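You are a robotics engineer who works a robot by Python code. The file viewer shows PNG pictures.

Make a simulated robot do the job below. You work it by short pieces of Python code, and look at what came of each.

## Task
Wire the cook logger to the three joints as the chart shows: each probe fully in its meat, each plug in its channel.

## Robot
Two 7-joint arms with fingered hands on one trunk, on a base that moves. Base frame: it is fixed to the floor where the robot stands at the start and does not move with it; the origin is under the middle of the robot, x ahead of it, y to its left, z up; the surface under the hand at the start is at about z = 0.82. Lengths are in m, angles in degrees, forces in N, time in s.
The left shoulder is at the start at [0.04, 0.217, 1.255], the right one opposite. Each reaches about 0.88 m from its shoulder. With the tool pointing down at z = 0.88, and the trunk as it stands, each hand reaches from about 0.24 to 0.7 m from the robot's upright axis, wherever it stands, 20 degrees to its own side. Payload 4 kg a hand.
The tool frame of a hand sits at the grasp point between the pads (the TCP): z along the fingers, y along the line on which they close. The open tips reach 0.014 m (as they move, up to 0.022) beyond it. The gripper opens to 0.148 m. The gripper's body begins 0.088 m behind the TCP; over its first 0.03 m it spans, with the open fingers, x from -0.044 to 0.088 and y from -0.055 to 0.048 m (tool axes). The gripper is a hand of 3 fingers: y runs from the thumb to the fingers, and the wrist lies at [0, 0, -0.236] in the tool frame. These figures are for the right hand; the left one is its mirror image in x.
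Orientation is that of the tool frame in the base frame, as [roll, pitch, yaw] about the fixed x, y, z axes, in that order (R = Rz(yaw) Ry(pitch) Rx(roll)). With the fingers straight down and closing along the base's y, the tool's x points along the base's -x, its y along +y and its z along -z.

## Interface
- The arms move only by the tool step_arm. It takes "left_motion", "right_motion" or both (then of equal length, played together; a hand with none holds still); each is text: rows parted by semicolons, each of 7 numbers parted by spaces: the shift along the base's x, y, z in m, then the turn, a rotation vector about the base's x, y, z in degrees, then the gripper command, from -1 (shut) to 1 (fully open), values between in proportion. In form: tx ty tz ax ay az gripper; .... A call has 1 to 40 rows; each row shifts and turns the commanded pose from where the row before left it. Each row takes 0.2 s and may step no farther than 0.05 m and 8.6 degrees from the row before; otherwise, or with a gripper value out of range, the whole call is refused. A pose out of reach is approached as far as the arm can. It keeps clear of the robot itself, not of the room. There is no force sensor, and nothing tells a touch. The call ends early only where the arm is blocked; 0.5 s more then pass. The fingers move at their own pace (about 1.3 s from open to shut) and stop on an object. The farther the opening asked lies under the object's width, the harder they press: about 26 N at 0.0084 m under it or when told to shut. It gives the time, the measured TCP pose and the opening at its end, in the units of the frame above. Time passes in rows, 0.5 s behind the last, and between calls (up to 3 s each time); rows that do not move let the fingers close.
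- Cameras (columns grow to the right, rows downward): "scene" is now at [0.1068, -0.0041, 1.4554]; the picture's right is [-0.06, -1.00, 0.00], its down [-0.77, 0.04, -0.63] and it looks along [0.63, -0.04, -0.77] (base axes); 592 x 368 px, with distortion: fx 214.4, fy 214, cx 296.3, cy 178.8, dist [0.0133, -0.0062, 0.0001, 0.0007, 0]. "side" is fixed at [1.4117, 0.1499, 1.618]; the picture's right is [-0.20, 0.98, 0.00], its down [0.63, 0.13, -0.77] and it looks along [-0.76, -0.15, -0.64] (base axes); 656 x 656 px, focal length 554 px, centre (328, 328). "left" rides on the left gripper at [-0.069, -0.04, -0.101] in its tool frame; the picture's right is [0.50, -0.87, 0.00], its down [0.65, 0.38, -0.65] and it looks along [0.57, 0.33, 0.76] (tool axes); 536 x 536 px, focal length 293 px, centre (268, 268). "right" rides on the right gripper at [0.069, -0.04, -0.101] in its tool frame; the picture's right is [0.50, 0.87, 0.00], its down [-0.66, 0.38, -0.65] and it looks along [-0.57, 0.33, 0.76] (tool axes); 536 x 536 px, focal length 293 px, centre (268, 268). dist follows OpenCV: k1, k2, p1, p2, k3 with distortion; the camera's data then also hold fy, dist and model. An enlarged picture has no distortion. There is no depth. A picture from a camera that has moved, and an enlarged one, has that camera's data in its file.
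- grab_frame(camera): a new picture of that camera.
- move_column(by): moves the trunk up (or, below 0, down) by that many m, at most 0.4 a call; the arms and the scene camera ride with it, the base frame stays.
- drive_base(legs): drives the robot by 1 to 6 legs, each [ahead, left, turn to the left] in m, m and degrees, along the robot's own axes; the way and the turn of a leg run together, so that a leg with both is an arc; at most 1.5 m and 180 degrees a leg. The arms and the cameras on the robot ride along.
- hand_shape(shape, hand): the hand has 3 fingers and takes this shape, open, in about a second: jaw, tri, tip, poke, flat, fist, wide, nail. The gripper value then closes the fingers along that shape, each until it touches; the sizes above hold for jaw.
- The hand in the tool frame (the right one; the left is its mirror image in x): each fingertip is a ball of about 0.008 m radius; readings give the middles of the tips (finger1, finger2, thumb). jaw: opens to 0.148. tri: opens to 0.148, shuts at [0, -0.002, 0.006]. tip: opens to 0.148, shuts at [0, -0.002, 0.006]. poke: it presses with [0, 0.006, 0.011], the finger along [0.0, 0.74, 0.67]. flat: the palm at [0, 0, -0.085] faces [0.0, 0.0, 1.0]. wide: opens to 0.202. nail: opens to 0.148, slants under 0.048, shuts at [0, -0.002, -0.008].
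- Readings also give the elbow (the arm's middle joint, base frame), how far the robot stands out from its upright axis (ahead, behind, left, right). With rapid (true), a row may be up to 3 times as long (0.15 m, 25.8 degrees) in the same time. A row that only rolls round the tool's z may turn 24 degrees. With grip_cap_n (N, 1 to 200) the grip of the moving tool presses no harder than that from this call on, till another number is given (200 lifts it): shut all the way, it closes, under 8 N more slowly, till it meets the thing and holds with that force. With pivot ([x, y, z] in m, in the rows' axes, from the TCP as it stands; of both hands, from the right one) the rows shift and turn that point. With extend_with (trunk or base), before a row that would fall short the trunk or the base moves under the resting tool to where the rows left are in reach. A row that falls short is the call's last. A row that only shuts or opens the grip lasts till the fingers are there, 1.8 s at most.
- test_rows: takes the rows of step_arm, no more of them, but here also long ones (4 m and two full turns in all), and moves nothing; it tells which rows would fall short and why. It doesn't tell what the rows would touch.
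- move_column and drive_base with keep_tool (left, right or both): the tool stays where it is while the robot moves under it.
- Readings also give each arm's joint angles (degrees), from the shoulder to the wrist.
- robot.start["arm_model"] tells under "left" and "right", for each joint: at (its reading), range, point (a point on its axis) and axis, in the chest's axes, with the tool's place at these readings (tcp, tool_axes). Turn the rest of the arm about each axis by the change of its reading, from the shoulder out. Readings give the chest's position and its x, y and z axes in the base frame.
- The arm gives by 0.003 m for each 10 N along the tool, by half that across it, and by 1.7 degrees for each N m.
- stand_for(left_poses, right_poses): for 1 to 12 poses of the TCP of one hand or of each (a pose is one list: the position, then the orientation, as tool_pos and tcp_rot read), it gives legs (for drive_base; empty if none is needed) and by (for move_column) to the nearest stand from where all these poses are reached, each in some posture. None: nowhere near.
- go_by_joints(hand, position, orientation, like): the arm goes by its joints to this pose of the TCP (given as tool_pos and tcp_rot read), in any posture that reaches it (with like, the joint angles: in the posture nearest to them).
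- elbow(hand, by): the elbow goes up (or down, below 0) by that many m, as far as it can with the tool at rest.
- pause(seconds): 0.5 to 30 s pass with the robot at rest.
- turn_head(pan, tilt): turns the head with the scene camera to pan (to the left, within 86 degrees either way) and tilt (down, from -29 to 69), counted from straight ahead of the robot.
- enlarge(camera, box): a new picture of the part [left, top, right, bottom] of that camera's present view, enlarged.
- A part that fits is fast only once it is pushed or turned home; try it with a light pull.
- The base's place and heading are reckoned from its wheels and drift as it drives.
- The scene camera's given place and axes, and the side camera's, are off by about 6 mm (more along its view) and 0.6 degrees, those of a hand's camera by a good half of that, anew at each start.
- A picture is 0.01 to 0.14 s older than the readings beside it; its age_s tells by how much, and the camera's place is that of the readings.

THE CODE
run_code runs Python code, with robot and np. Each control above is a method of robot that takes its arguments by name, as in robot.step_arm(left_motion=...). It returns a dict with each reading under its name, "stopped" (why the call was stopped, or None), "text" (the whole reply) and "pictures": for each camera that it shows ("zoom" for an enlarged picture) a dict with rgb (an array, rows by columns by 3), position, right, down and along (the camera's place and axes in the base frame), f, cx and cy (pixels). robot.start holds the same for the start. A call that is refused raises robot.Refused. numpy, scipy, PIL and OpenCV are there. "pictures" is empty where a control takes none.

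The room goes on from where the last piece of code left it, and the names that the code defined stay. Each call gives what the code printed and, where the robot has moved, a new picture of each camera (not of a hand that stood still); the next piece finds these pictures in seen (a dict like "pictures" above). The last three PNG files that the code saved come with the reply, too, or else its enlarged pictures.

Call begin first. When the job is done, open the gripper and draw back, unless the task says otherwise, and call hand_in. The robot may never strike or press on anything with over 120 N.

Request:
begin()

```text
The code runs in /workdir/runs/start0.
clock: 0.0
left_tool_pos: [0.5153, 0.2031, 1.1797]
left_tcp_rot: [179.9, 0.0, -180.0]
left_width: 0.1476
left_shape: jaw
left_fingertips: [[-0.0709, 0.0418, 0.0064], [0.071, 0.0413, 0.0054], [0.0002, -0.0821, 0.0062]]
left_joint angles: [110.4, 36.8, -92.0, 91.2, -116.7, 123.9, -77.7]
left_elbow: [0.3297, 0.4114, 1.3607]
right_tool_pos: [0.3635, -0.1214, 1.1848]
right_tcp_rot: [179.9, 0.0, 179.8]
right_width: 0.1481
right_shape: jaw
right_fingertips: [[0.0713, 0.0413, 0.0061], [-0.0715, 0.042, 0.0063], [0.0008, -0.082, 0.0057]]
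right_joint angles: [103.2, 32.5, -71.2, 122.3, -115.0, 132.7, 136.3]
right_elbow: [0.3537, -0.3929, 1.3359]
trunk travel left (down, up): [-0.425, 0.081]
robot x, y, heading: [0.002, 0.0018, 0.4]
stands out: [0.61, 0.276, 0.48, 0.459]
chest position: [0.0066, 0.0012, 1.2536]
chest axes: [[1.0, 0.0, -0.0046], [0.0, 1.0, -0.0002], [0.0046, 0.0002, 1.0]]
head pan, tilt: [-3.2, 50.5]
at 0 s; pictures: scene, right, left, side
```

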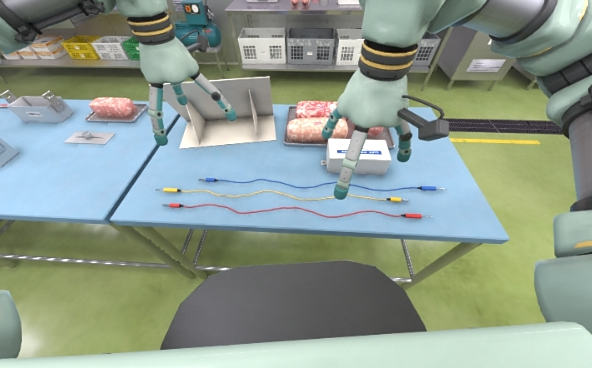

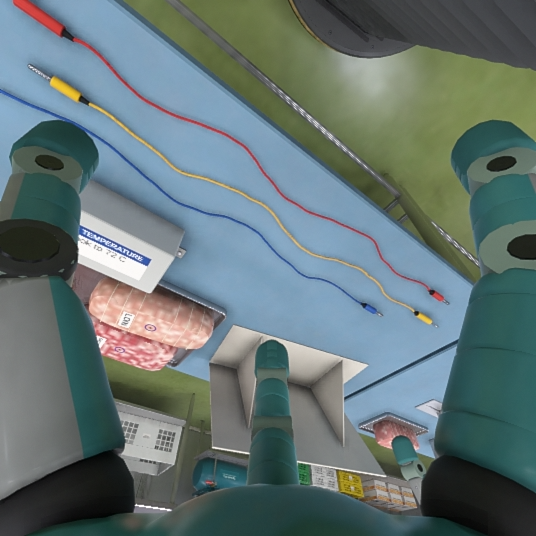

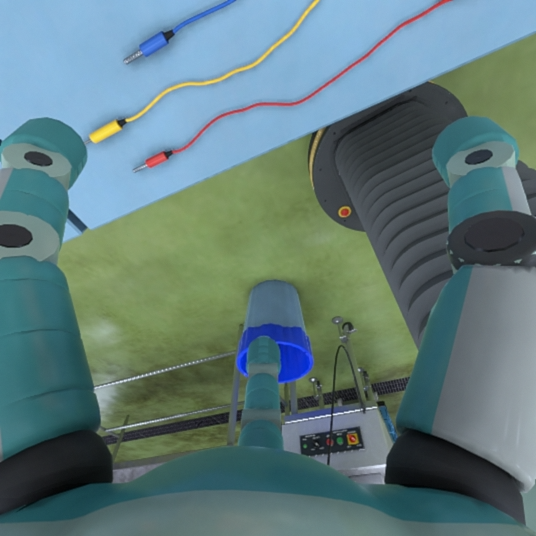

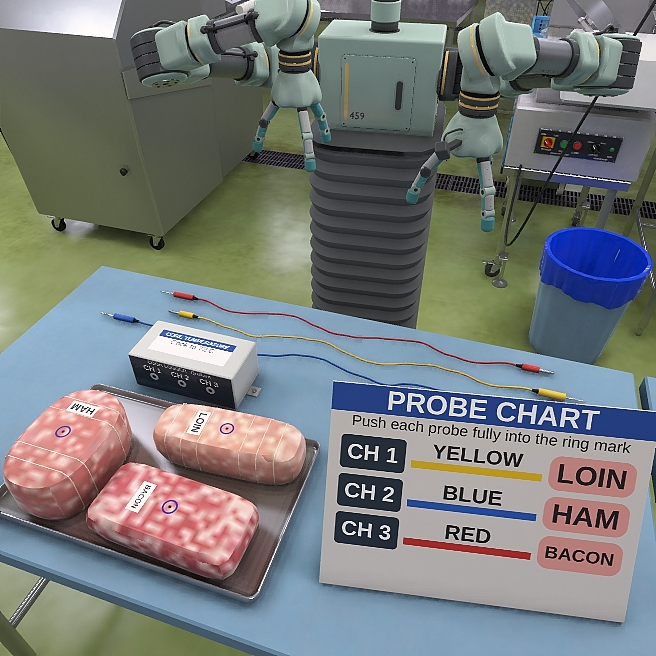

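```python
print(robot.start.keys())
print(robot.start['arm_model'])
for k,p in robot.start['pictures'].items():
    print(k,{a:b for a,b in p.items() if a!='rgb'})
import os
from PIL import Image
def save(p,name):
    Image.fromarray(p['rgb']).save(name)
r=robot.enlarge(camera='side',box=[110,300,280,430]); save(r['pictures']['zoom'],'a.png')
print({a:b for a,b in r['pictures']['zoom'].items() if a!='rgb'}, r['pictures']['zoom']['rgb'].shape)
r=robot.enlarge(camera='side',box=[90,260,230,350]); save(r['pictures']['zoom'],'b.png')
r=robot.enlarge(camera='side',box=[0,370,330,620]); save(r['pictures']['zoom'],'c.png')
```

```text
dict_keys(['stopped', 'text', 'clock', 'left_tool_pos', 'left_tcp_rot', 'left_width', 'left_shape', 'left_fingertips', 'left_joint angles', 'left_elbow', 'right_tool_pos', 'right_tcp_rot', 'right_width', 'right_shape', 'right_fingertips', 'right_joint angles', 'right_elbow', 'trunk travel left (down, up)', 'robot x, y, heading', 'stands out', 'chest position', 'chest axes', 'head pan, tilt', 'pictures', 'arm_model'])
{'left': {'at': [110.42, 36.79, -92.04, 91.18, -116.67, 123.86, -77.66], 'range': [[-66.0, 170.0], [-23.0, 147.0], [-147.0, 147.0], [2.0, 144.0], [-164.0, 164.0], [-164.0, 164.0], [-172.0, 172.0]], 'point': [[0.0342, 0.1461, 0.001], [0.0342, 0.2163, 0.001], [0.1163, 0.2819, 0.0321], [0.3251, 0.4109, 0.1098], [0.3974, 0.3562, 0.1337], [0.5026, 0.2027, 0.1662], [0.5031, 0.2027, 0.1112]], 'axis': [[0.0, -1.0, -0.0002], [-0.3532, -0.0002, 0.9355], [-0.7492, -0.5988, -0.283], [0.3331, 0.0287, -0.9425], [-0.5569, 0.8126, -0.1721], [0.1808, 0.8458, 0.502], [-0.0085, -0.0003, 1.0]], 'slides': [False, False, False, False, False, False, False], 'tcp': [0.5046, 0.2027, -0.0695], 'tool_axes': [[-1.0, 0.0, -0.0085], [0.0, 1.0, 0.0003], [0.0085, 0.0003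, -1.0]]}, 'right': {'at': [103.17, 32.47, -71.23, 122.34, -114.99, 132.68, 136.28], 'range': [[-66.0, 170.0], [-23.0, 147.0], [-147.0, 147.0], [2.0, 144.0], [-164.0, 164.0], [-164.0, 164.0], [-172.0, 172.0]], 'point': [[0.0342, -0.1467, 0.001], [0.0342, -0.2169, 0.0009], [0.1241, -0.2757, 0.0224], [0.3465, -0.3889, 0.0854], [0.3666, -0.3042, 0.1204], [0.3507, -0.1225, 0.1694], [0.3511, -0.1224, 0.1144]], 'axis': [[0.0, -1.0, -0.0002], [0.2323, 0.0002, -0.9727], [0.8206, -0.5369, 0.1958], [-0.388, -0.2718, 0.8807], [-0.0845, 0.962, 0.2596], [-0.6207, 0.6012, -0.5033], [0.0071, 0.0022, -1.0]], 'slides': [False, False, False, False, False, False, False], 'tcp': [0.3523, -0.122, -0.0662], 'tool_axes': [[-1.0, 0.0027, -0.0071], [0.0026, 1.0, 0.0022], [0.0071, 0.0022, -1.0]]}}
scene {'position': array([ 0.1068, -0.0041,  1.4554]), 'right': array([-5.550e-02, -9.985e-01,  5.000e-04]), 'down': array([-0.7735,  0.0427, -0.6323]), 'along': array([ 0.6314, -0.0355, -0.7747]), 'f': 214.4, 'cx': 296.3, 'cy': 178.8, 'fy': 214.0, 'dist': array([ 0.0133, -0.0062,  0.0001,  0.0007,  0.    ]), 'model': 'radial', 'age_s': 0.044}
right {'position': array([ 0.2955, -0.1605,  1.2854]), 'right': array([-0.4962,  0.8683,  0.0033]), 'down': array([0.6579, 0.3736, 0.6539]), 'along': array([ 0.5664,  0.3266, -0.7566]), 'f': 292.7, 'cx': 268.0, 'cy': 268.0, 'age_s': 0.052}
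left {'position': array([0.5859, 0.1635, 1.2793]), 'right': array([-5.001e-01, -8.660e-01,  2.000e-04]), 'down': array([-0.6542,  0.3779,  0.6551]), 'along': array([-0.5674,  0.3275, -0.7556]), 'f': 292.7, 'cx': 268.0, 'cy': 268.0, 'age_s': 0.035}
side {'position': array([1.4117, 0.1499, 1.618 ]), 'right': array([-0.1964,  0.9805,  0.    ]), 'down': array([ 0.6253,  0.1253, -0.7702]), 'along': array([-0.7552, -0.1513, -0.6378]), 'f': 554.0, 'cx': 328.0, 'cy': 328.0, 'age_s': 0.042}
{'position': array([1.4117, 0.1499, 1.618 ]), 'right': array([-0.1964,  0.9805,  0.    ]), 'down': array([ 0.6253,  0.1253, -0.7702]), 'along': array([-0.7552, -0.1513, -0.6378]), 'f': 2138.0, 'cx': 841.2, 'cy': 185.2, 'age_s': 0.042} (656, 656, 3)
at 0 s; pictures: a.png, b.png, c.png
```

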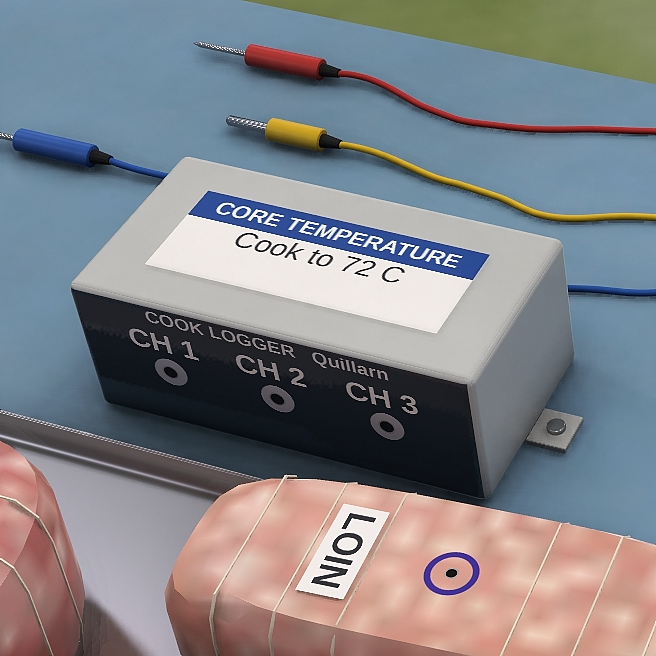

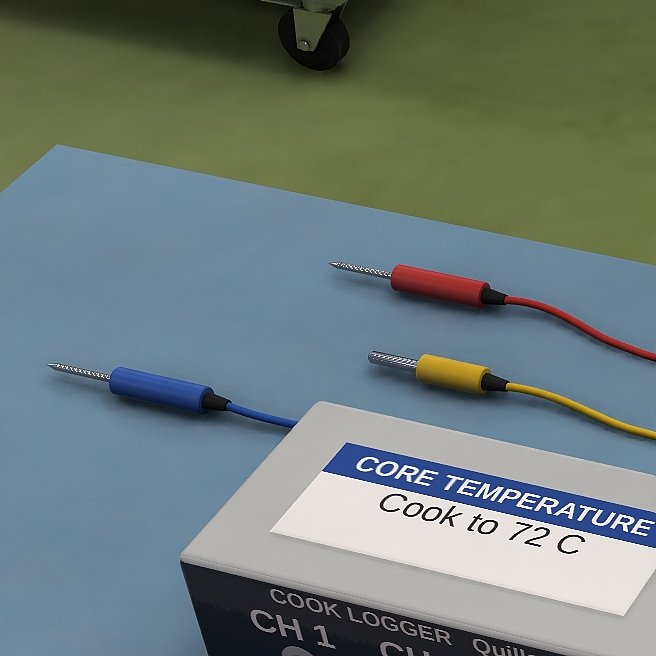

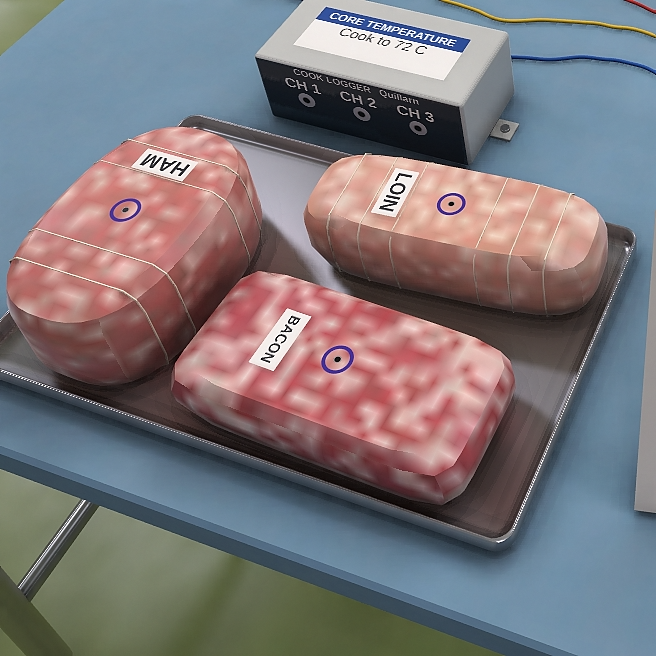

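```python
import cv2
from scipy.spatial.transform import Rotation as Rot
def ray(p,u,v):
    if 'dist' in p and p.get('dist') is not None:
        K=np.array([[p['f'],0,p['cx']],[0,p.get('fy',p['f']),p['cy']],[0,0,1]])
        x,y=cv2.undistortPoints(np.array([[[u,v]]],float),K,np.array(p['dist'],float))[0,0]
    else:
        x=(u-p['cx'])/p['f']; y=(v-p['cy'])/p['f']
    d=np.array(p['along'])+x*np.array(p['right'])+y*np.array(p['down'])
    return np.array(p['position']),d/np.linalg.norm(d)
def onz(p,u,v,z):
    o,d=ray(p,u,v); return o+d*(z-o[2])/d[2]
def tri(*obs):
    A=np.zeros((3,3));b=np.zeros(3);rs=[]
    for p,u,v in obs:
        o,d=ray(p,u,v); M=np.eye(3)-np.outer(d,d); A+=M;b+=M@o; rs.append((o,M))
    X=np.linalg.solve(A,b)
    return X,[round(float(np.linalg.norm(M@(X-o))),4) for o,M in rs]
def proj(p,X):
    d=np.array(X)-np.array(p['position']); z=d@p['along']
    return np.array([p['cx']+p['f']*(d@p['right'])/z,p['cy']+p['f']*(d@p['down'])/z])
Z={}
def zoom(cam,box,name):
    r=robot.enlarge(camera=cam,box=[int(round(b)) for b in box]); p=r['pictures']['zoom']; Z[name]=p; save(p,name+'.png'); return p
np.set_printoptions(precision=4,suppress=True)
zoom('scene',[270,80,460,240],'s1')
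zoom('scene',[140,140,260,240],'s2')
zoom('side',[490,330,610,430],'s3')
```

```text
at 0 s; pictures: s1.png, s2.png, s3.png
```

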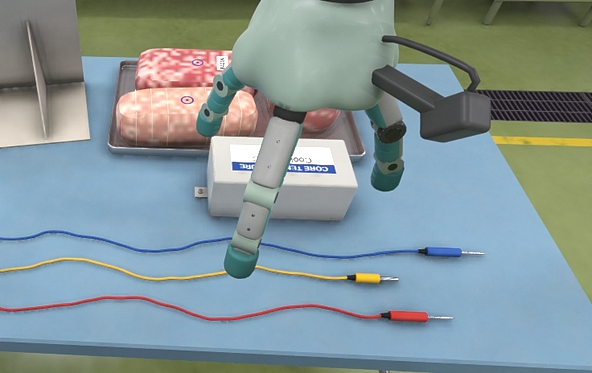

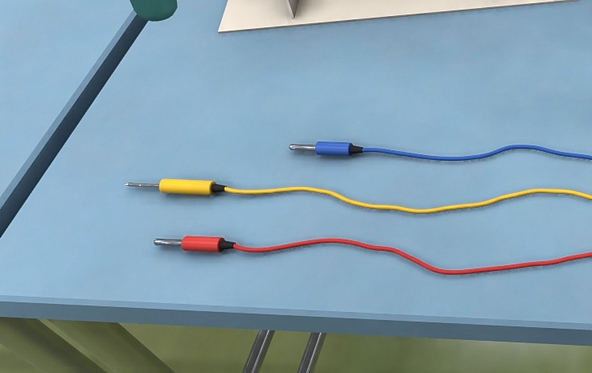

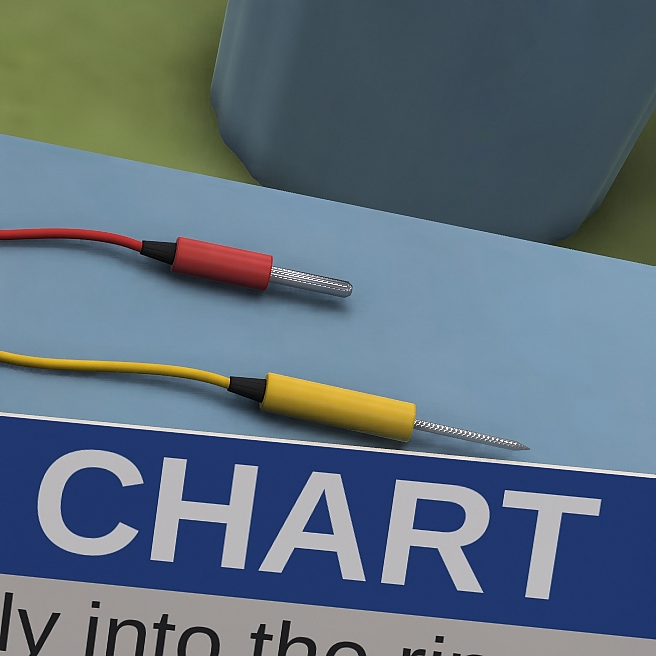

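```python
zoom('side',[110,300,280,430],'a');zoom('side',[90,260,230,350],'b');zoom('side',[0,370,330,620],'c')
a,b,c,s1,s2,s3=[Z[k] for k in ['a','b','c','s1','s2','s3']]
print('blue probe tip',tri((b,48,365),(s1,484,253)))
print('blue probe front',tri((b,112,378),(s1,461,252)))
print('blue probe back',tri((b,207,401),(s1,426,251)))
print('yel plug tip',tri((b,369,356),(s1,399,279)))
print('yel plug front',tri((b,419,367),(s1,381,278)))
print('yel plug back',tri((b,486,381),(s1,356,278)))
print('red probe tip',tri((b,329,263),(s1,453,318)))
print('red probe front',tri((b,393,275),(s1,427,317)))
print('red probe back',tri((b,485,294),(s1,390,316)))
print('red plug tip',tri((s3,352,289),(s2,154,242)))
print('red plug front',tri((s3,271,272),(s2,182,243)))
print('red plug back',tri((s3,175,254),(s2,221,244)))
print('yel probe tip',tri((s3,529,448),(s2,125,185)))
print('yel probe front',tri((s3,413,423),(s2,160,186)))
print('yel probe back',tri((s3,265,391),(s2,213,188)))
print('loin ring',tri((c,452,203),(s1,188,100)))
print('bacon ring',tri((c,338,359),(s1,197,63)))
print('logger top corner +x+y',tri((a,472,381),(s1,210,138)))
print('logger top corner +x-y',tri((a,71,285),(s1,345,140)))
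print('logger top corner -x+y',tri((a,562,240),(s1,207,185)))
print('logger top corner -x-y',tri((a,185,157),(s1,358,187)))
print('screw',tri((a,556,427),(s1,200,191)))
print('blue plug',onz(s2,289,147,.827),onz(s2,316,148,.827),onz(s2,351,149,.827))
for f in ['a','b','c']: os.remove(f+'.png')
```

```text
blue probe tip (array([ 0.5347, -0.5594,  0.8375]), [0.0026, 0.0026])
blue probe front (array([ 0.5381, -0.5241,  0.8379]), [0.0031, 0.0031])
blue probe back (array([ 0.5439, -0.4721,  0.8364]), [0.0033, 0.0033])
yel plug tip (array([ 0.4957, -0.4105,  0.8364]), [0.0035, 0.0035])
yel plug front (array([ 0.4987, -0.3838,  0.8363]), [0.0042, 0.0042])
yel plug back (array([ 0.5017, -0.3479,  0.8351]), [0.0039, 0.0039])
red probe tip (array([ 0.4279, -0.4614,  0.8369]), [0.0025, 0.0025])
red probe front (array([ 0.4312, -0.4252,  0.837 ]), [0.0029, 0.0029])
red probe back (array([ 0.436 , -0.3742,  0.836 ]), [0.0035, 0.0035])
red plug tip (array([0.5289, 0.4384, 0.8278]), [0.0041, 0.0041])
red plug front (array([0.5256, 0.4105, 0.8287]), [0.0031, 0.0031])
red plug back (array([0.5227, 0.3753, 0.8285]), [0.0039, 0.0039])
yel probe tip (array([0.5987, 0.4907, 0.8262]), [0.0046, 0.0046])
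yel probe front (array([0.5942, 0.4534, 0.8273]), [0.003, 0.003])
yel probe back (array([0.5889, 0.4022, 0.8275]), [0.0041, 0.0041])
loin ring (array([ 0.8535, -0.1353,  0.9037]), [0.003, 0.003])
bacon ring (array([ 1.0001, -0.1743,  0.8855]), [0.0013, 0.0013])
logger top corner +x+y (array([ 0.745 , -0.1611,  0.907 ]), [0.0006, 0.0006])
logger top corner +x-y (array([ 0.7217, -0.3782,  0.9105]), [0.0035, 0.0035])
logger top corner -x+y (array([ 0.6398, -0.1452,  0.9057]), [0.0037, 0.0037])
logger top corner -x-y (array([ 0.6165, -0.3655,  0.9095]), [0.0025, 0.0025])
screw (array([ 0.6964, -0.1436,  0.8308]), [0.0024, 0.0024])
blue plug [0.6364 0.3359 0.827 ] [0.6336 0.3084 0.827 ] [0.6303 0.2728 0.827 ]
at 0 s; pictures: 008_zoom.png, 009_zoom.png, 010_zoom.png
```

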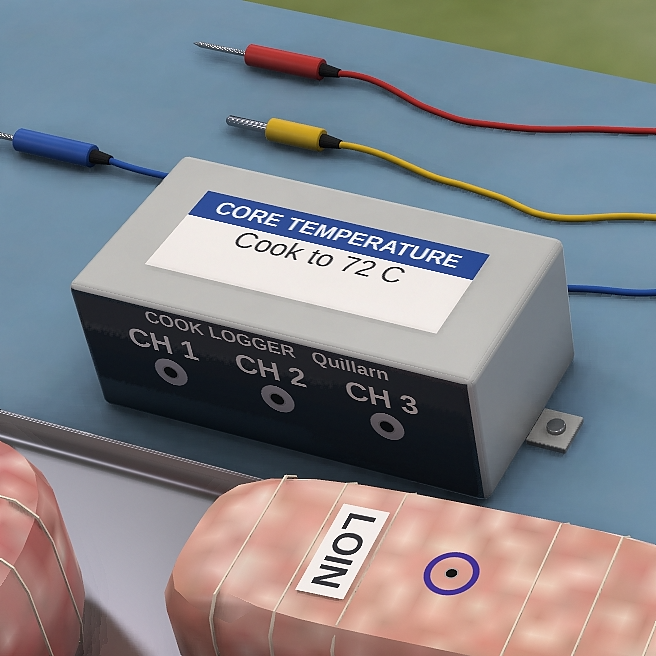

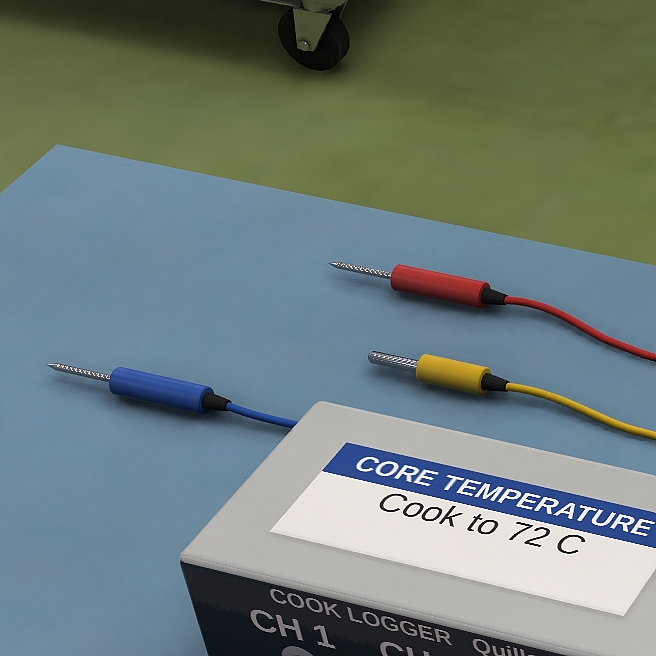

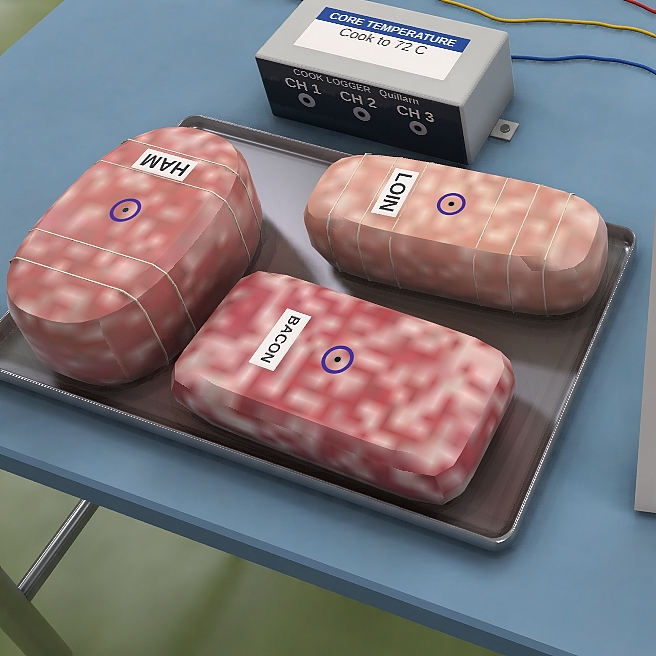

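```python
def rows(lst): return '; '.join(' '.join('%.5f'%x for x in r) for r in lst)
for sh in ['jaw','tri','tip','nail']:
    r=robot.hand_shape(shape=sh,hand='right')
    print(sh,r['right_width'],r['right_fingertips'])
    for g in [0,-0.5,-0.7,-0.8,-1]:
        r=robot.step_arm(right_motion=rows([[0,0,0,0,0,0,g]]))
        print('  ',g,r['right_width'],r['right_fingertips'],r['clock'])
    if sh in('jaw','tip','nail'):
        zoom('side',[240,70,360,190],'h_'+sh)
print(r['text'])
```

```text
jaw 0.1481 [[0.0713, 0.0413, 0.0061], [-0.0715, 0.042, 0.0063], [0.0008, -0.082, 0.0057]]
   0 0.074 [[0.0386, 0.0218, 0.0058], [-0.0387, 0.0229, 0.0062], [0.0, -0.0451, 0.005]] 3.8
   -0.5 0.0364 [[0.0191, 0.011, 0.0044], [-0.0183, 0.0107, 0.0053], [0.0007, -0.0254, 0.0051]] 5.0
   -0.7 0.0231 [[0.0156, 0.0098, 0.0065], [-0.0164, 0.0099, 0.0058], [0.0002, -0.0186, 0.0059]] 6.3
   -0.8 0.0153 [[0.0133, 0.0066, 0.0061], [-0.0134, 0.0065, 0.0062], [0.0, -0.015, 0.0049]] 7.5
   -1 0.0001 [[0.0046, 0.0029, 0.0059], [-0.0055, 0.0031, 0.0057], [-0.0001, -0.0053, 0.005]] 8.7
tri 0.1384 [[0.0666, 0.0393, 0.0086], [-0.0671, 0.0391, 0.0079], [-0.0001, -0.079, 0.0063]]
   0 0.0735 [[0.0382, 0.0229, 0.0062], [-0.0384, 0.023, 0.0067], [-0.0001, -0.0454, 0.0061]] 11.6
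   -0.5 0.0366 [[0.021, 0.0118, 0.0048], [-0.0212, 0.0121, 0.0049], [-0.0004, -0.0241, 0.005]] 12.8
   -0.7 0.0231 [[0.0158, 0.0095, 0.0054], [-0.016, 0.0097, 0.0048], [0.0002, -0.0191, 0.0053]] 14.2
   -0.8 0.0156 [[0.0125, 0.008, 0.0058], [-0.0131, 0.008, 0.0062], [-0.0001, -0.0149, 0.0059]] 15.3
   -1 0.0001 [[0.0046, 0.0042, 0.0061], [-0.0047, 0.0043, 0.0059], [-0.0005, -0.0049, 0.0057]] 16.5
tip 0.1361 [[0.0671, 0.0394, 0.0069], [-0.0671, 0.0389, 0.0071], [0.0003, -0.0771, 0.0068]]
   0 0.0744 [[0.0385, 0.0228, 0.0058], [-0.0389, 0.0234, 0.0062], [-0.0001, -0.0462, 0.0056]] 19.4
   -0.5 0.0357 [[0.0208, 0.0122, 0.0067], [-0.0208, 0.012, 0.0059], [-0.0001, -0.0263, 0.0057]] 20.6
   -0.7 0.0212 [[0.0157, 0.0091, 0.0057], [-0.0149, 0.0087, 0.0058], [0.0001, -0.0184, 0.0068]] 22.0
   -0.8 0.0144 [[0.0126, 0.0061, 0.0056], [-0.0128, 0.0068, 0.0064], [0.0, -0.0154, 0.0056]] 23.4
   -1 0.0 [[0.005, 0.0033, 0.0063], [-0.005, 0.0037, 0.006], [-0.0004, -0.0054, 0.0048]] 24.6
nail 0.1411 [[0.0644, 0.0374, 0.0092], [-0.0641, 0.0367, 0.0095], [0.0, -0.0766, 0.0084]]
   0 0.0719 [[0.038, 0.0211, 0.0064], [-0.0369, 0.0206, 0.0056], [-0.0004, -0.0432, 0.0057]] 27.5
   -0.5 0.0357 [[0.0209, 0.0128, -0.0083], [-0.0205, 0.013, -0.0094], [0.0001, -0.027, -0.0064]] 28.8
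   -0.7 0.022 [[0.0157, 0.0081, -0.0078], [-0.0154, 0.0085, -0.0076], [0.0001, -0.0191, -0.0081]] 29.9
   -0.8 0.0148 [[0.0129, 0.0074, -0.0088], [-0.0122, 0.0068, -0.0088], [0.0003, -0.015, -0.0087]] 30.9
   -1 0.0 [[0.0056, 0.0032, -0.0097], [-0.0052, 0.0033, -0.0093], [0.0001, -0.0059, -0.0092]] 32.1
clock: 32.1
left_tool_pos: [0.5152, 0.2029, 1.1794]
left_tcp_rot: [179.9, -0.1, -180.0]
left_width: 0.1476
left_shape: jaw
left_fingertips: [[-0.0709, 0.0418, 0.0064], [0.071, 0.0413, 0.0054], [0.0002, -0.0821, 0.0062]]
left_joint angles: [110.4, 36.8, -92.0, 91.2, -116.6, 123.9, -77.6]
left_elbow: [0.3297, 0.4114, 1.3607]
right_tool_pos: [0.3617, -0.1208, 1.1855]
right_tcp_rot: [179.9, -0.1, 179.8]
right_width: 0.0
right_shape: nail
right_fingertips: [[0.0056, 0.0032, -0.0097], [-0.0052, 0.0033, -0.0093], [0.0001, -0.0059, -0.0092]]
right_joint angles: [103.2, 32.5, -71.1, 122.5, -114.8, 132.8, 136.4]
right_elbow: [0.3517, -0.3886, 1.336]
right joints allow a turn about the tool's z of: [50.0, -310.0]
trunk travel left (down, up): [-0.425, 0.081]
robot x, y, heading: [0.002, 0.0018, 0.4]
stands out: [0.61, 0.276, 0.48, 0.459]
chest position: [0.0066, 0.0012, 1.2536]
chest axes: [[1.0, 0.0, -0.0046], [0.0, 1.0, -0.0002], [0.0046, 0.0002, 1.0]]
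head pan, tilt: [-3.2, 50.5]
at 32 s; pictures: scene, right, side, h_jaw.png, h_tip.png, h_nail.png
```

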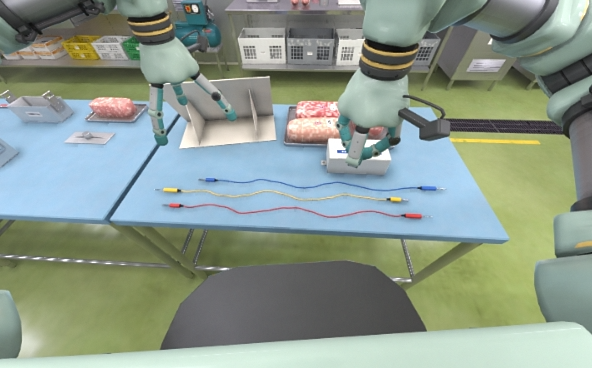

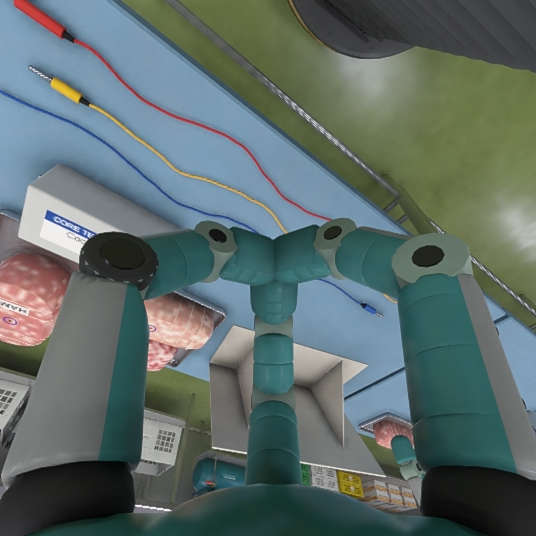

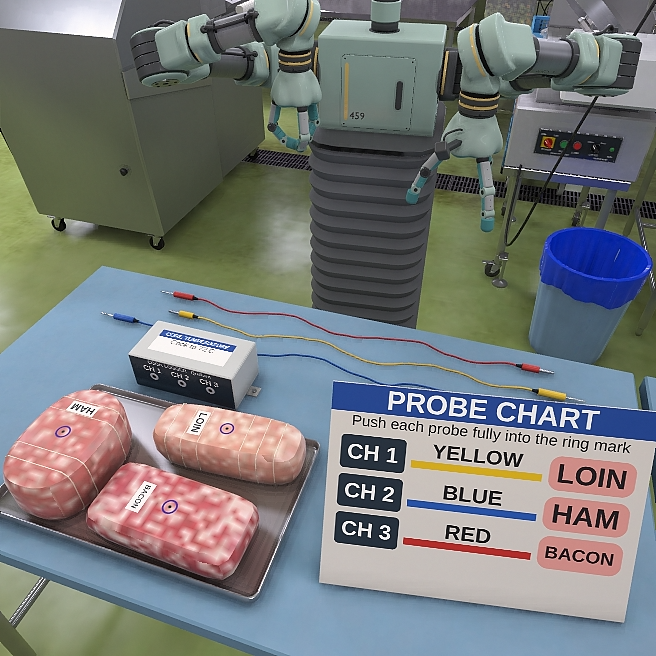

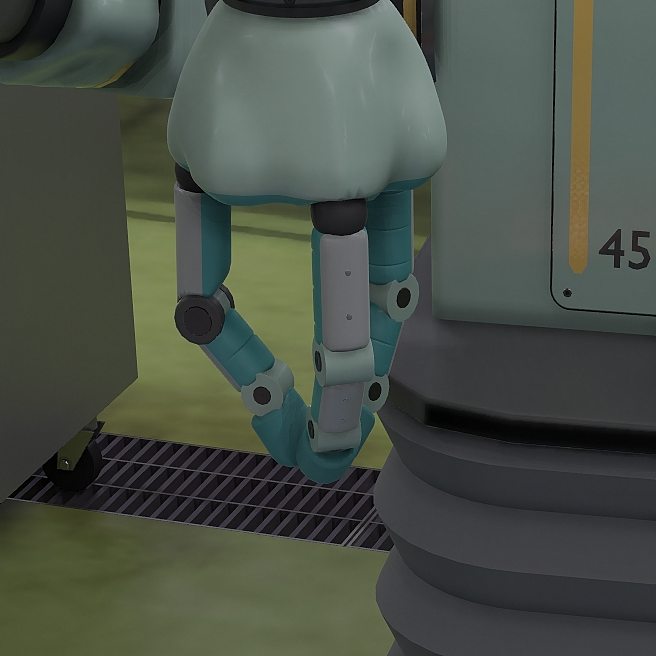

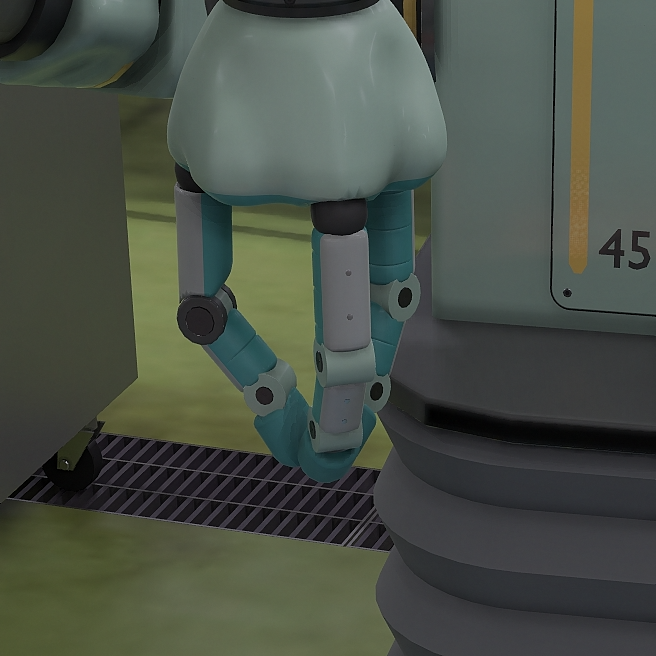

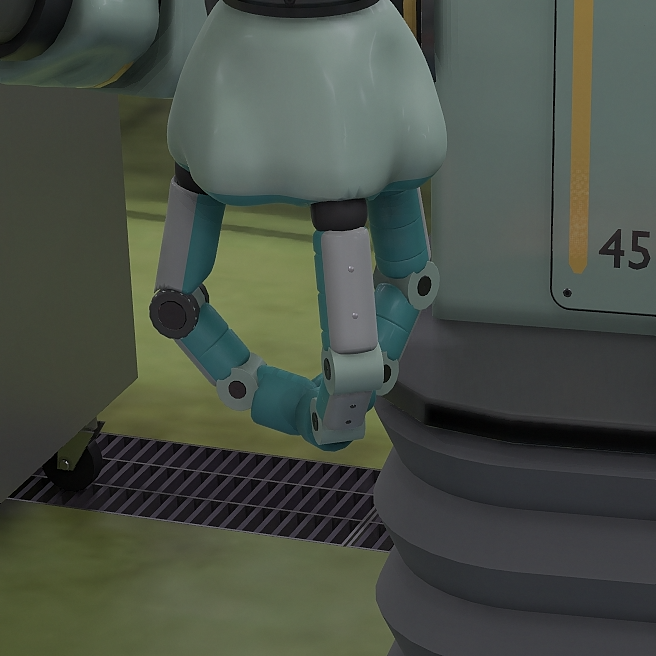

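```python
r=robot.hand_shape(shape='jaw',hand='right')
H={}
for nm,(pan,tilt) in {'hr':(-60,45),'hf':(-15,25),'hd':(-10,69)}.items():
    r=robot.turn_head(pan=pan,tilt=tilt)
    p=robot.grab_frame(camera='scene')['pictures']['scene']; H[nm]=p
    Image.fromarray(p['rgb']).resize((1184,736),Image.LANCZOS).save(nm+'.png')
r=robot.turn_head(pan=-10,tilt=50)
```

```text
at 39 s; pictures: scene, right, side, hr.png, hf.png, hd.png
```

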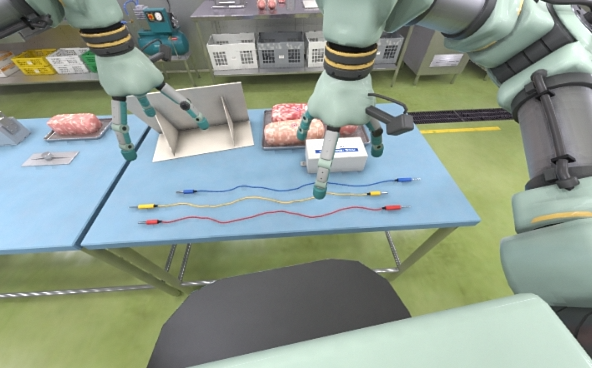

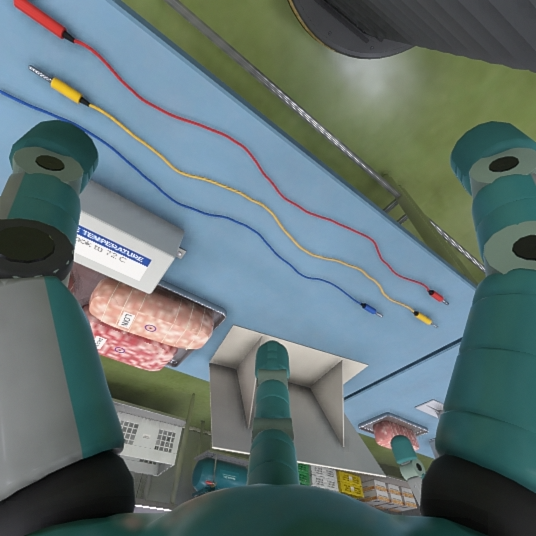

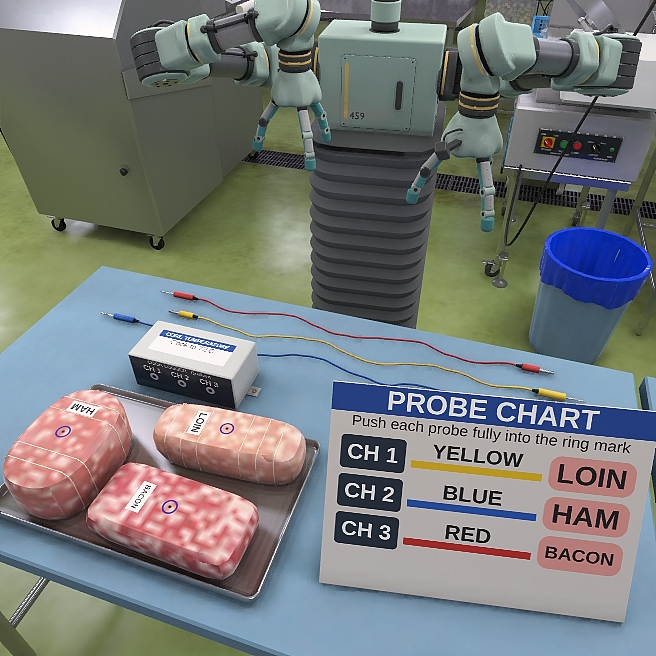

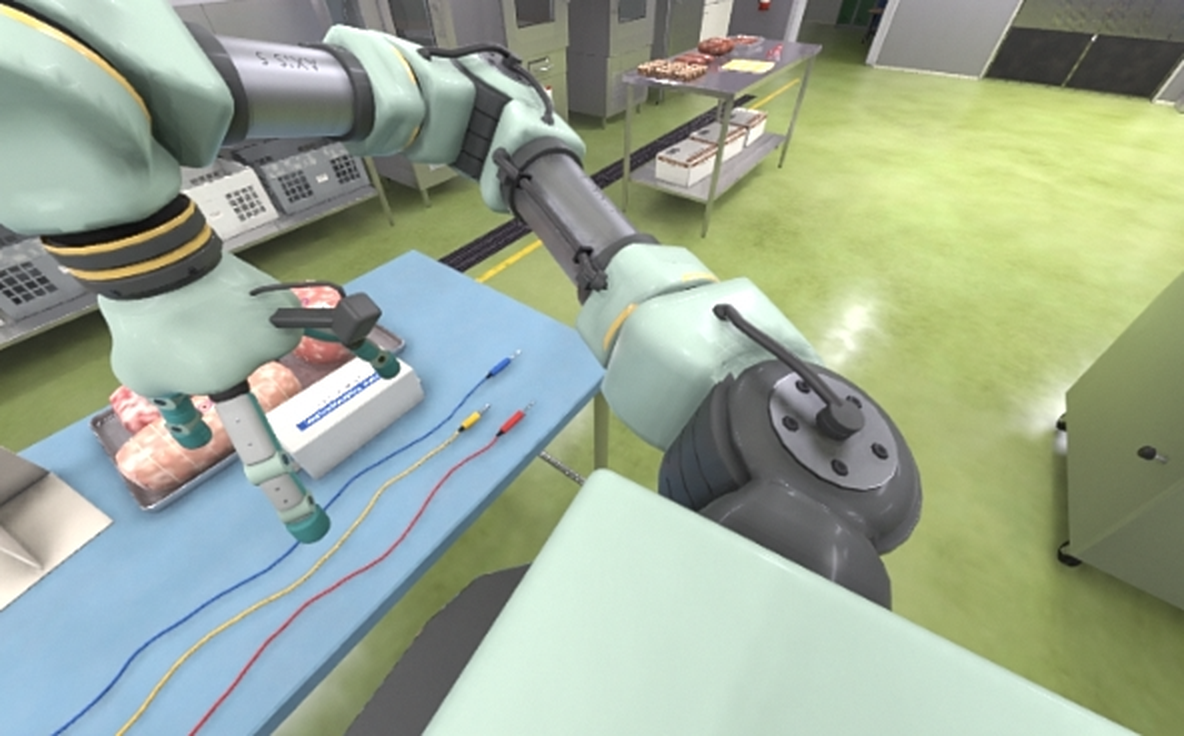

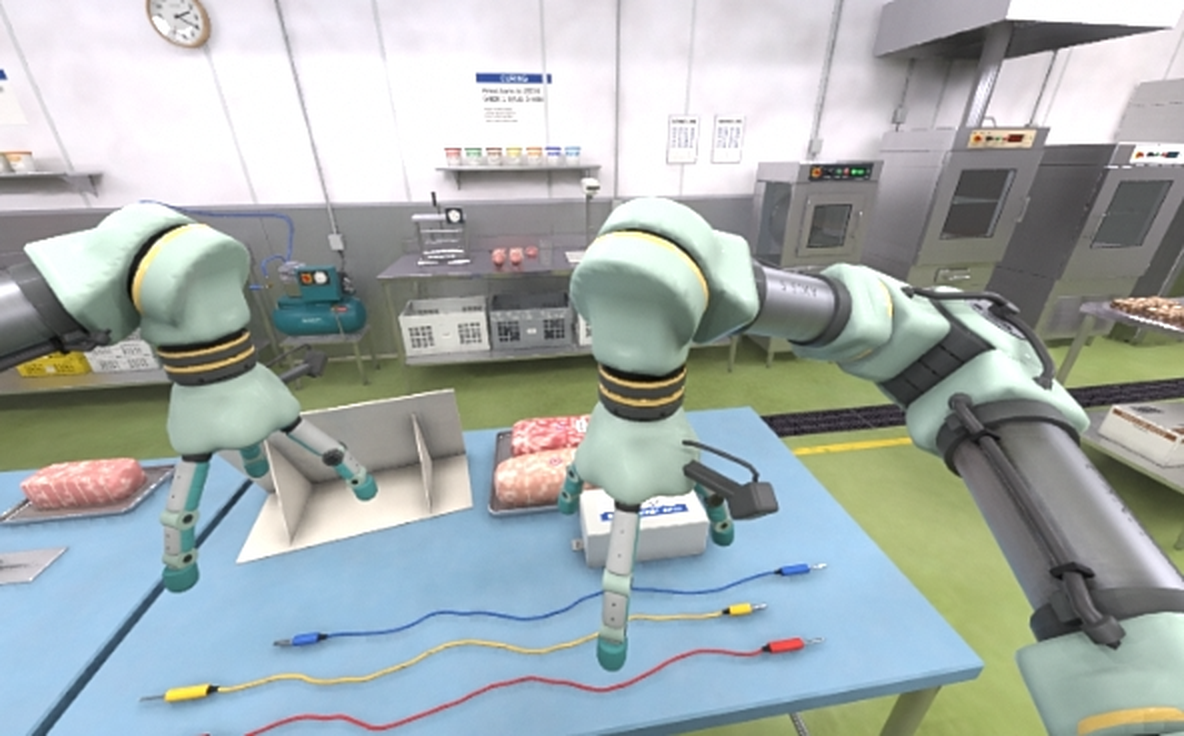

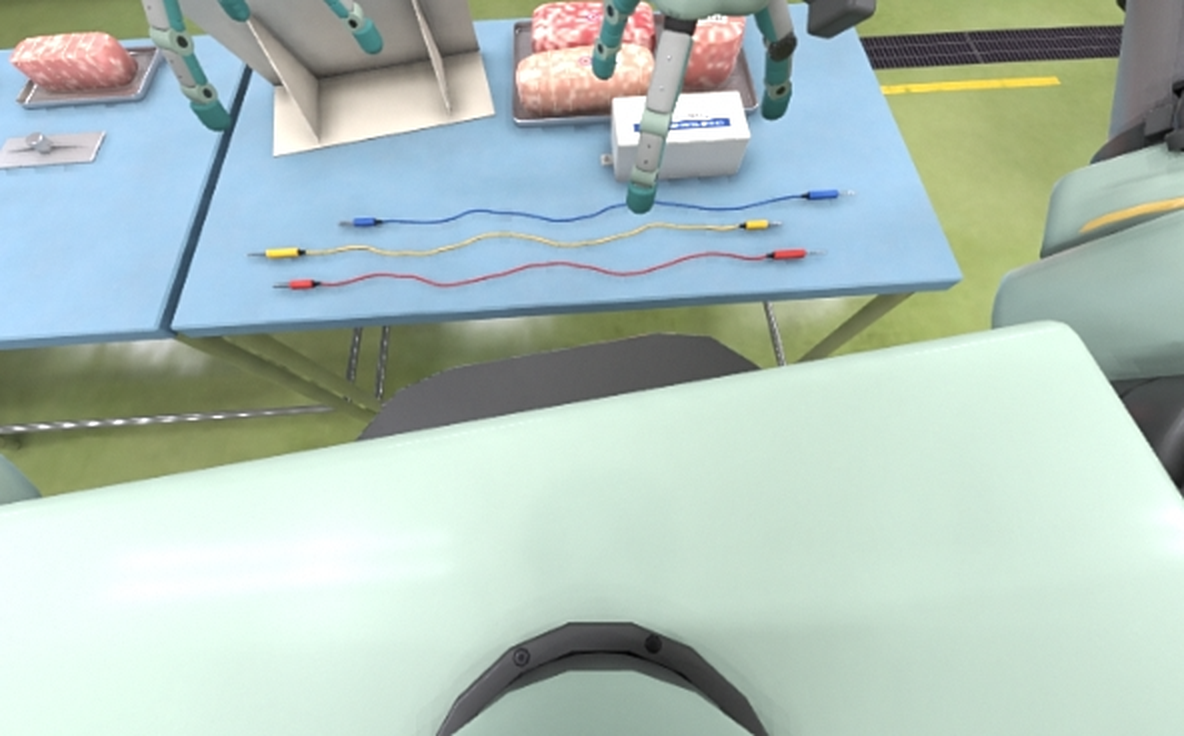

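```python
hd,hf,hr=H['hd'],H['hf'],H['hr']
S0=robot.start['pictures']
print('near right',onz(hd,961/2,277/2,.82),onz(S0['side'],102,266,.82),tri((hd,961/2,277/2),(S0['side'],102,266)))
print('near left',onz(hd,171/2,329/2,.82))
print('far right',onz(hf,750/2,407/2,.82),onz(hr,413/2,250/2,.82))
print('far edge',onz(S0['side'],0,563,.82),onz(S0['side'],290,650,.82))
print('other table leg',onz(hr,703/2,236/2,0),onz(hr,626/2,208/2,0))
print('machine wheels',onz(hr,1066/2,565/2,0),onz(hr,1060/2,432/2,0))
print('shelf leg',onz(hf,405/2,385/2,0),onz(hf,728/2,372/2,0))
print('column top',onz(hd,670/2,333/2,1.05),onz(hd,450/2,367/2,1.05), tri((hd,712/2,337/2),(S0['side'],335,152)))
print('rail',[onz(hd,10/2,429/2,z) for z in (.15,.2,.25)], [onz(S0['right'],260,105,z) for z in (.15,.2,.25)])
print('chart base',onz(hd,275/2,155/2,.82),onz(hd,494/2,116/2,.82),onz(S0['side'],320,583,.82),onz(S0['side'],624,622,.82))
print('chart top',tri((hf,455/2,390/2),(S0['side'],333,381)))
print('tray',onz(S0['side'],93,385,.835),onz(S0['side'],320,440,.835),onz(S0['side'],255,602,.835))
print(robot.test_rows(right_motion=rows([[0.33,-0.12,-0.08,0,0,0,1]]))['text'])
```

```text
near right [ 0.3513 -0.6713  0.82  ] [ 0.3338 -0.6679  0.82  ] (array([ 0.3466, -0.6589,  0.8302]), [0.001, 0.001])
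near left [0.4784 0.5893 0.82  ]
far right [ 1.0544 -0.7613  0.82  ] [ 1.0342 -0.7421  0.82  ]
far edge [ 1.1025 -0.4116  0.82  ] [1.1336 0.0428 0.82  ]
other table leg [ 0.7289 -2.7     0.    ] [ 1.3568 -2.8005  0.    ]
machine wheels [-1.0086 -1.2856  0.    ] [-1.0744 -1.9258  0.    ]
shelf leg [3.0902 0.5715 0.    ] [ 2.675  -1.7863  0.    ]
column top [ 0.2416 -0.1151  1.05  ] [0.2434 0.099  1.05  ] (array([ 0.1969, -0.0996,  1.1271]), [0.024, 0.024])
rail [array([0.6485, 1.6691, 0.15  ]), array([0.6265, 1.6037, 0.2   ]), array([0.6045, 1.5383, 0.25  ])] [array([ 0.5119, -0.0645,  0.15  ]), array([ 0.5023, -0.0687,  0.2   ]), array([ 0.4928, -0.0729,  0.25  ])]
chart base [0.8178 0.4602 0.82  ] [0.8478 0.0498 0.82  ] [1.0381 0.0632 0.82  ] [1.0089 0.4847 0.82  ]
chart top (array([0.8894, 0.0476, 1.0847]), [0.0045, 0.0045])
tray [ 0.7483 -0.4554  0.835 ] [0.794  0.0116 0.835 ] [ 1.0888 -0.0181  0.835 ]
right hand would fall short: row 1 (row 1: the arm is stretched; short by 0.012 m and 0.0 degrees; no clear posture reaches the last pose from here; it does with the base 0.1 m ahead and 0.0 to the left; it does with the tool turned by [0.0, -15.0, 0.0] degrees about the base axes; with extend_with the robot looks for a place from which the rows are in reach)
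right fingertips at the last pose, as now bent (base frame): [[0.622, -0.201, 1.099], [0.763, -0.201, 1.099], [0.692, -0.324, 1.099]]
at 39 s; pictures: scene, side
```

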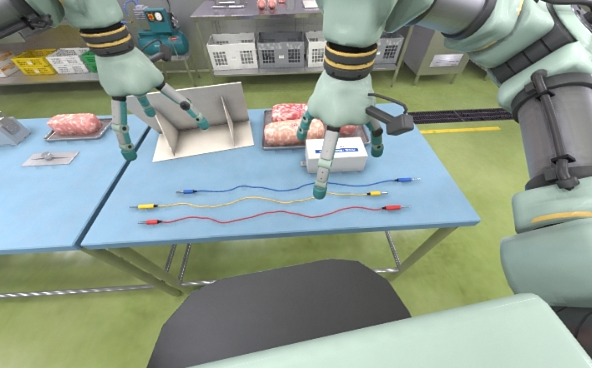

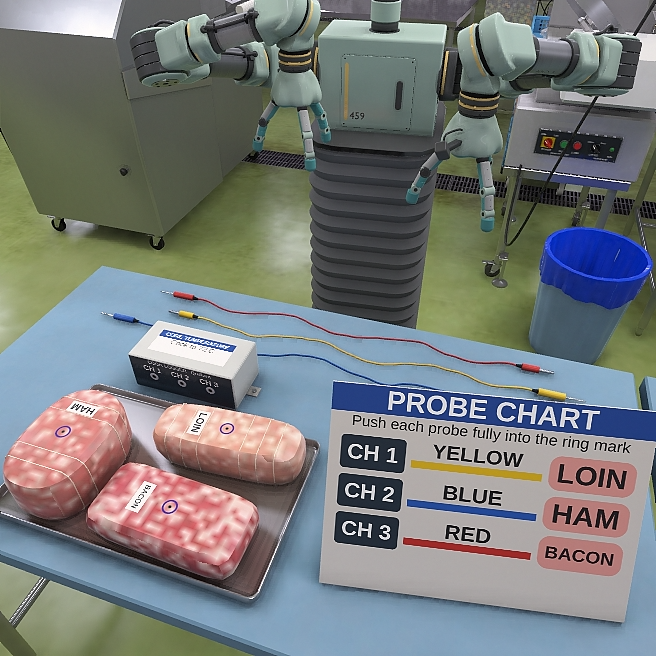

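```python
r=robot.drive_base(legs=[[0.14,-0.04,-6.4]])
print(r['text'])
ST={}
def upd(r):
    global ST
    if 'right_tool_pos' in r: ST={**ST,**{k:v for k,v in r.items() if k not in('pictures',)}}
    return r
upd(r)
def pose(h):
    return np.array(ST[h+'_tool_pos']),Rot.from_euler('xyz',ST[h+'_tcp_rot'],degrees=True).as_matrix()
```

```text
clock: 41.4
left_tool_pos: [0.6724, 0.0969, 1.1796]
left_tcp_rot: [-180.0, 0.1, 173.4]
left_width: 0.1476
left_shape: jaw
left_fingertips: [[-0.0709, 0.0418, 0.0064], [0.071, 0.0413, 0.0054], [0.0002, -0.0821, 0.0062]]
left_joint angles: [110.4, 36.8, -92.0, 91.3, -116.6, 123.9, -77.6]
left_elbow: [0.5129, 0.3237, 1.3603]
right_tool_pos: [0.4831, -0.2095, 1.1852]
right_tcp_rot: [179.9, -0.1, 173.3]
right_width: 0.146
right_shape: jaw
right_fingertips: [[0.0704, 0.0406, 0.006], [-0.0706, 0.0415, 0.0059], [-0.0001, -0.0821, 0.0058]]
right_joint angles: [103.3, 32.5, -71.0, 122.6, -114.7, 132.8, 136.4]
right_elbow: [0.4446, -0.4741, 1.3383]
trunk travel left (down, up): [-0.425, 0.081]
robot x, y, heading: [0.1367, -0.0465, -6.7]
stands out: [0.609, 0.276, 0.48, 0.459]
chest position: [0.1431, -0.0478, 1.2537]
chest axes: [[0.9934, -0.1146, -0.0041], [0.1146, 0.9934, -0.0004], [0.0041, 0.0, 1.0]]
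head pan, tilt: [-10.0, 49.9]
at 41 s; pictures: scene, right, left, side
```

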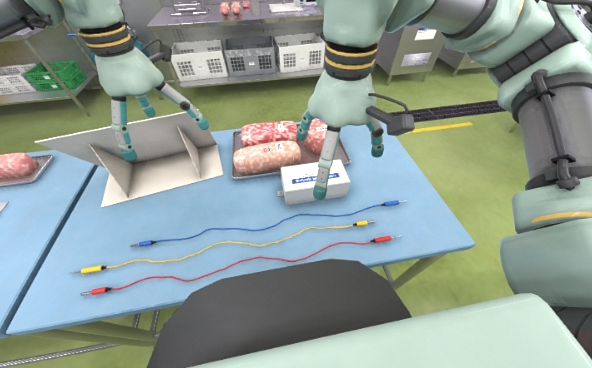

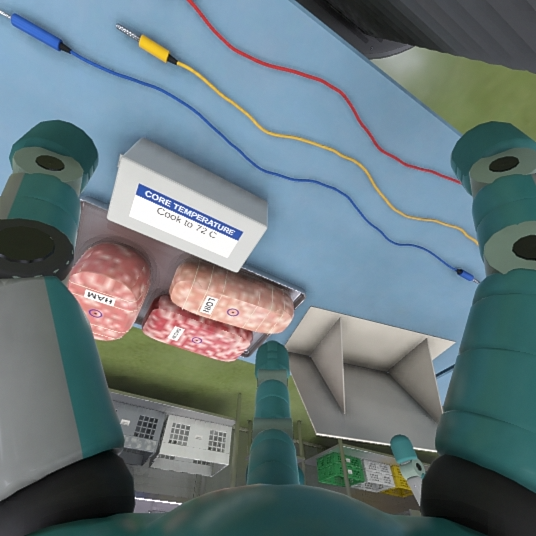

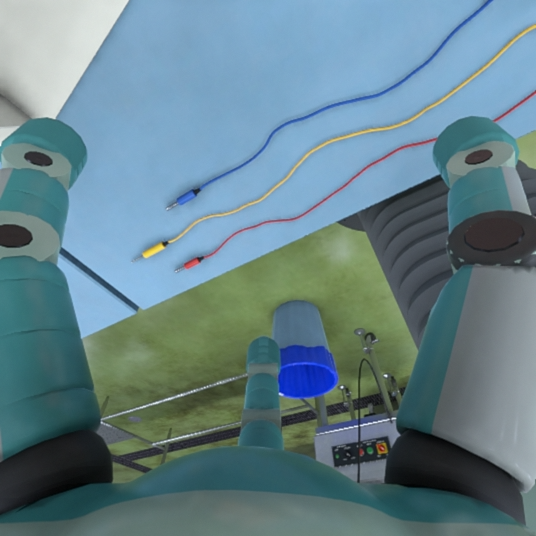

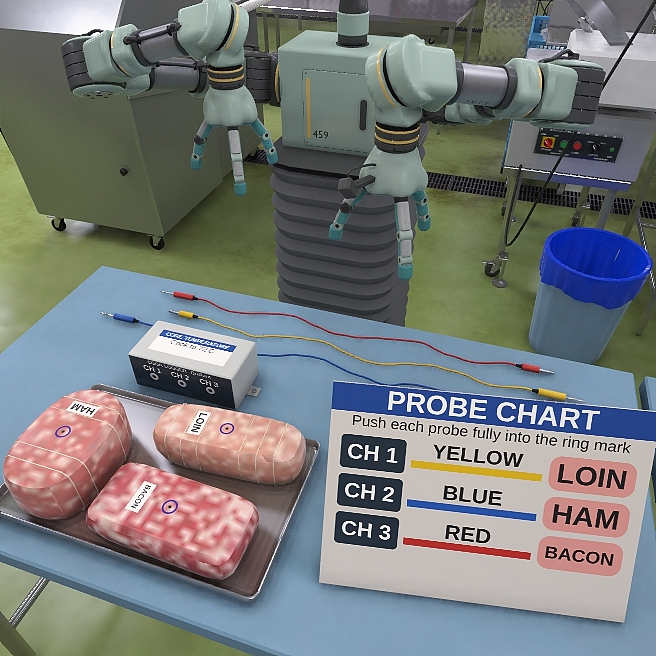

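```python
G={'left':1.0,'right':1.0}
def mkrows(p0,R0,p1,R1,g,step=0.03,astep=6.0,n=None,rv=None):
    d=np.array(p1)-p0
    if rv is None: rv=Rot.from_matrix(R1@R0.T).as_rotvec(degrees=True)
    if n is None: n=max(1,int(np.ceil(max(np.linalg.norm(d)/step,np.linalg.norm(rv)/astep))))
    return [list(d/n)+list(np.array(rv)/n)+[g] for i in range(n)]
def run(h,lst,**kw):
    r=None
    for i in range(0,len(lst),40):
        r=upd(robot.step_arm(**{h+'_motion':rows(lst[i:i+40])},**kw))
        G[h]=lst[min(i+39,len(lst)-1)][6]
        if r['stopped']:
            print('STOPPED',r['stopped']); break
    return r
def goto(h,p=None,R=None,g=None,step=0.03,astep=6.0,rv=None,quiet=False,**kw):
    p0,R0=pose(h)
    if p is None: p=p0
    if rv is not None: R=Rot.from_rotvec(rv,degrees=True).as_matrix()@R0
    if R is None: R=R0
    if g is None: g=G[h]
    r=run(h,mkrows(p0,R0,p,R,g,step,astep,rv=rv),**kw)
    p1,R1=pose(h)
    if not quiet: print(h,'at',p1,'err mm',np.round((p1-np.array(p))*1000,1),'deg',np.round(Rot.from_matrix(R1@R.T).as_rotvec(degrees=True),1),'w',r[h+'_width'])
    return r
def test(h,p,R=None,rv=None):
    p0,R0=pose(h)
    if R is None: R=R0
    print(robot.test_rows(**{h+'_motion':rows(mkrows(p0,R0,p,R,G[h],n=8,rv=rv))})['text'])
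def Rdown(yaw): return Rot.from_euler('xyz',[180,0,yaw],degrees=True).as_matrix()
def grab(cam,name=None):
    p=robot.grab_frame(camera=cam)['pictures'][cam]
    if name: Z[name]=p
    return p
goto('left',[0.55,0.30,1.2])
test('right',[0.78,-0.27,1.08],rv=[0,0,150])
```

```text
left at [0.549  0.2982 1.2   ] err mm [-1.  -1.8  0. ] deg [-0.1  0.1 -0. ] w 0.1476
every row is in reach
right fingertips at the last pose, as now bent (base frame): [[0.812, -0.347, 1.073], [0.699, -0.263, 1.073], [0.829, -0.206, 1.073]]
at 44 s; pictures: scene, left, side
```

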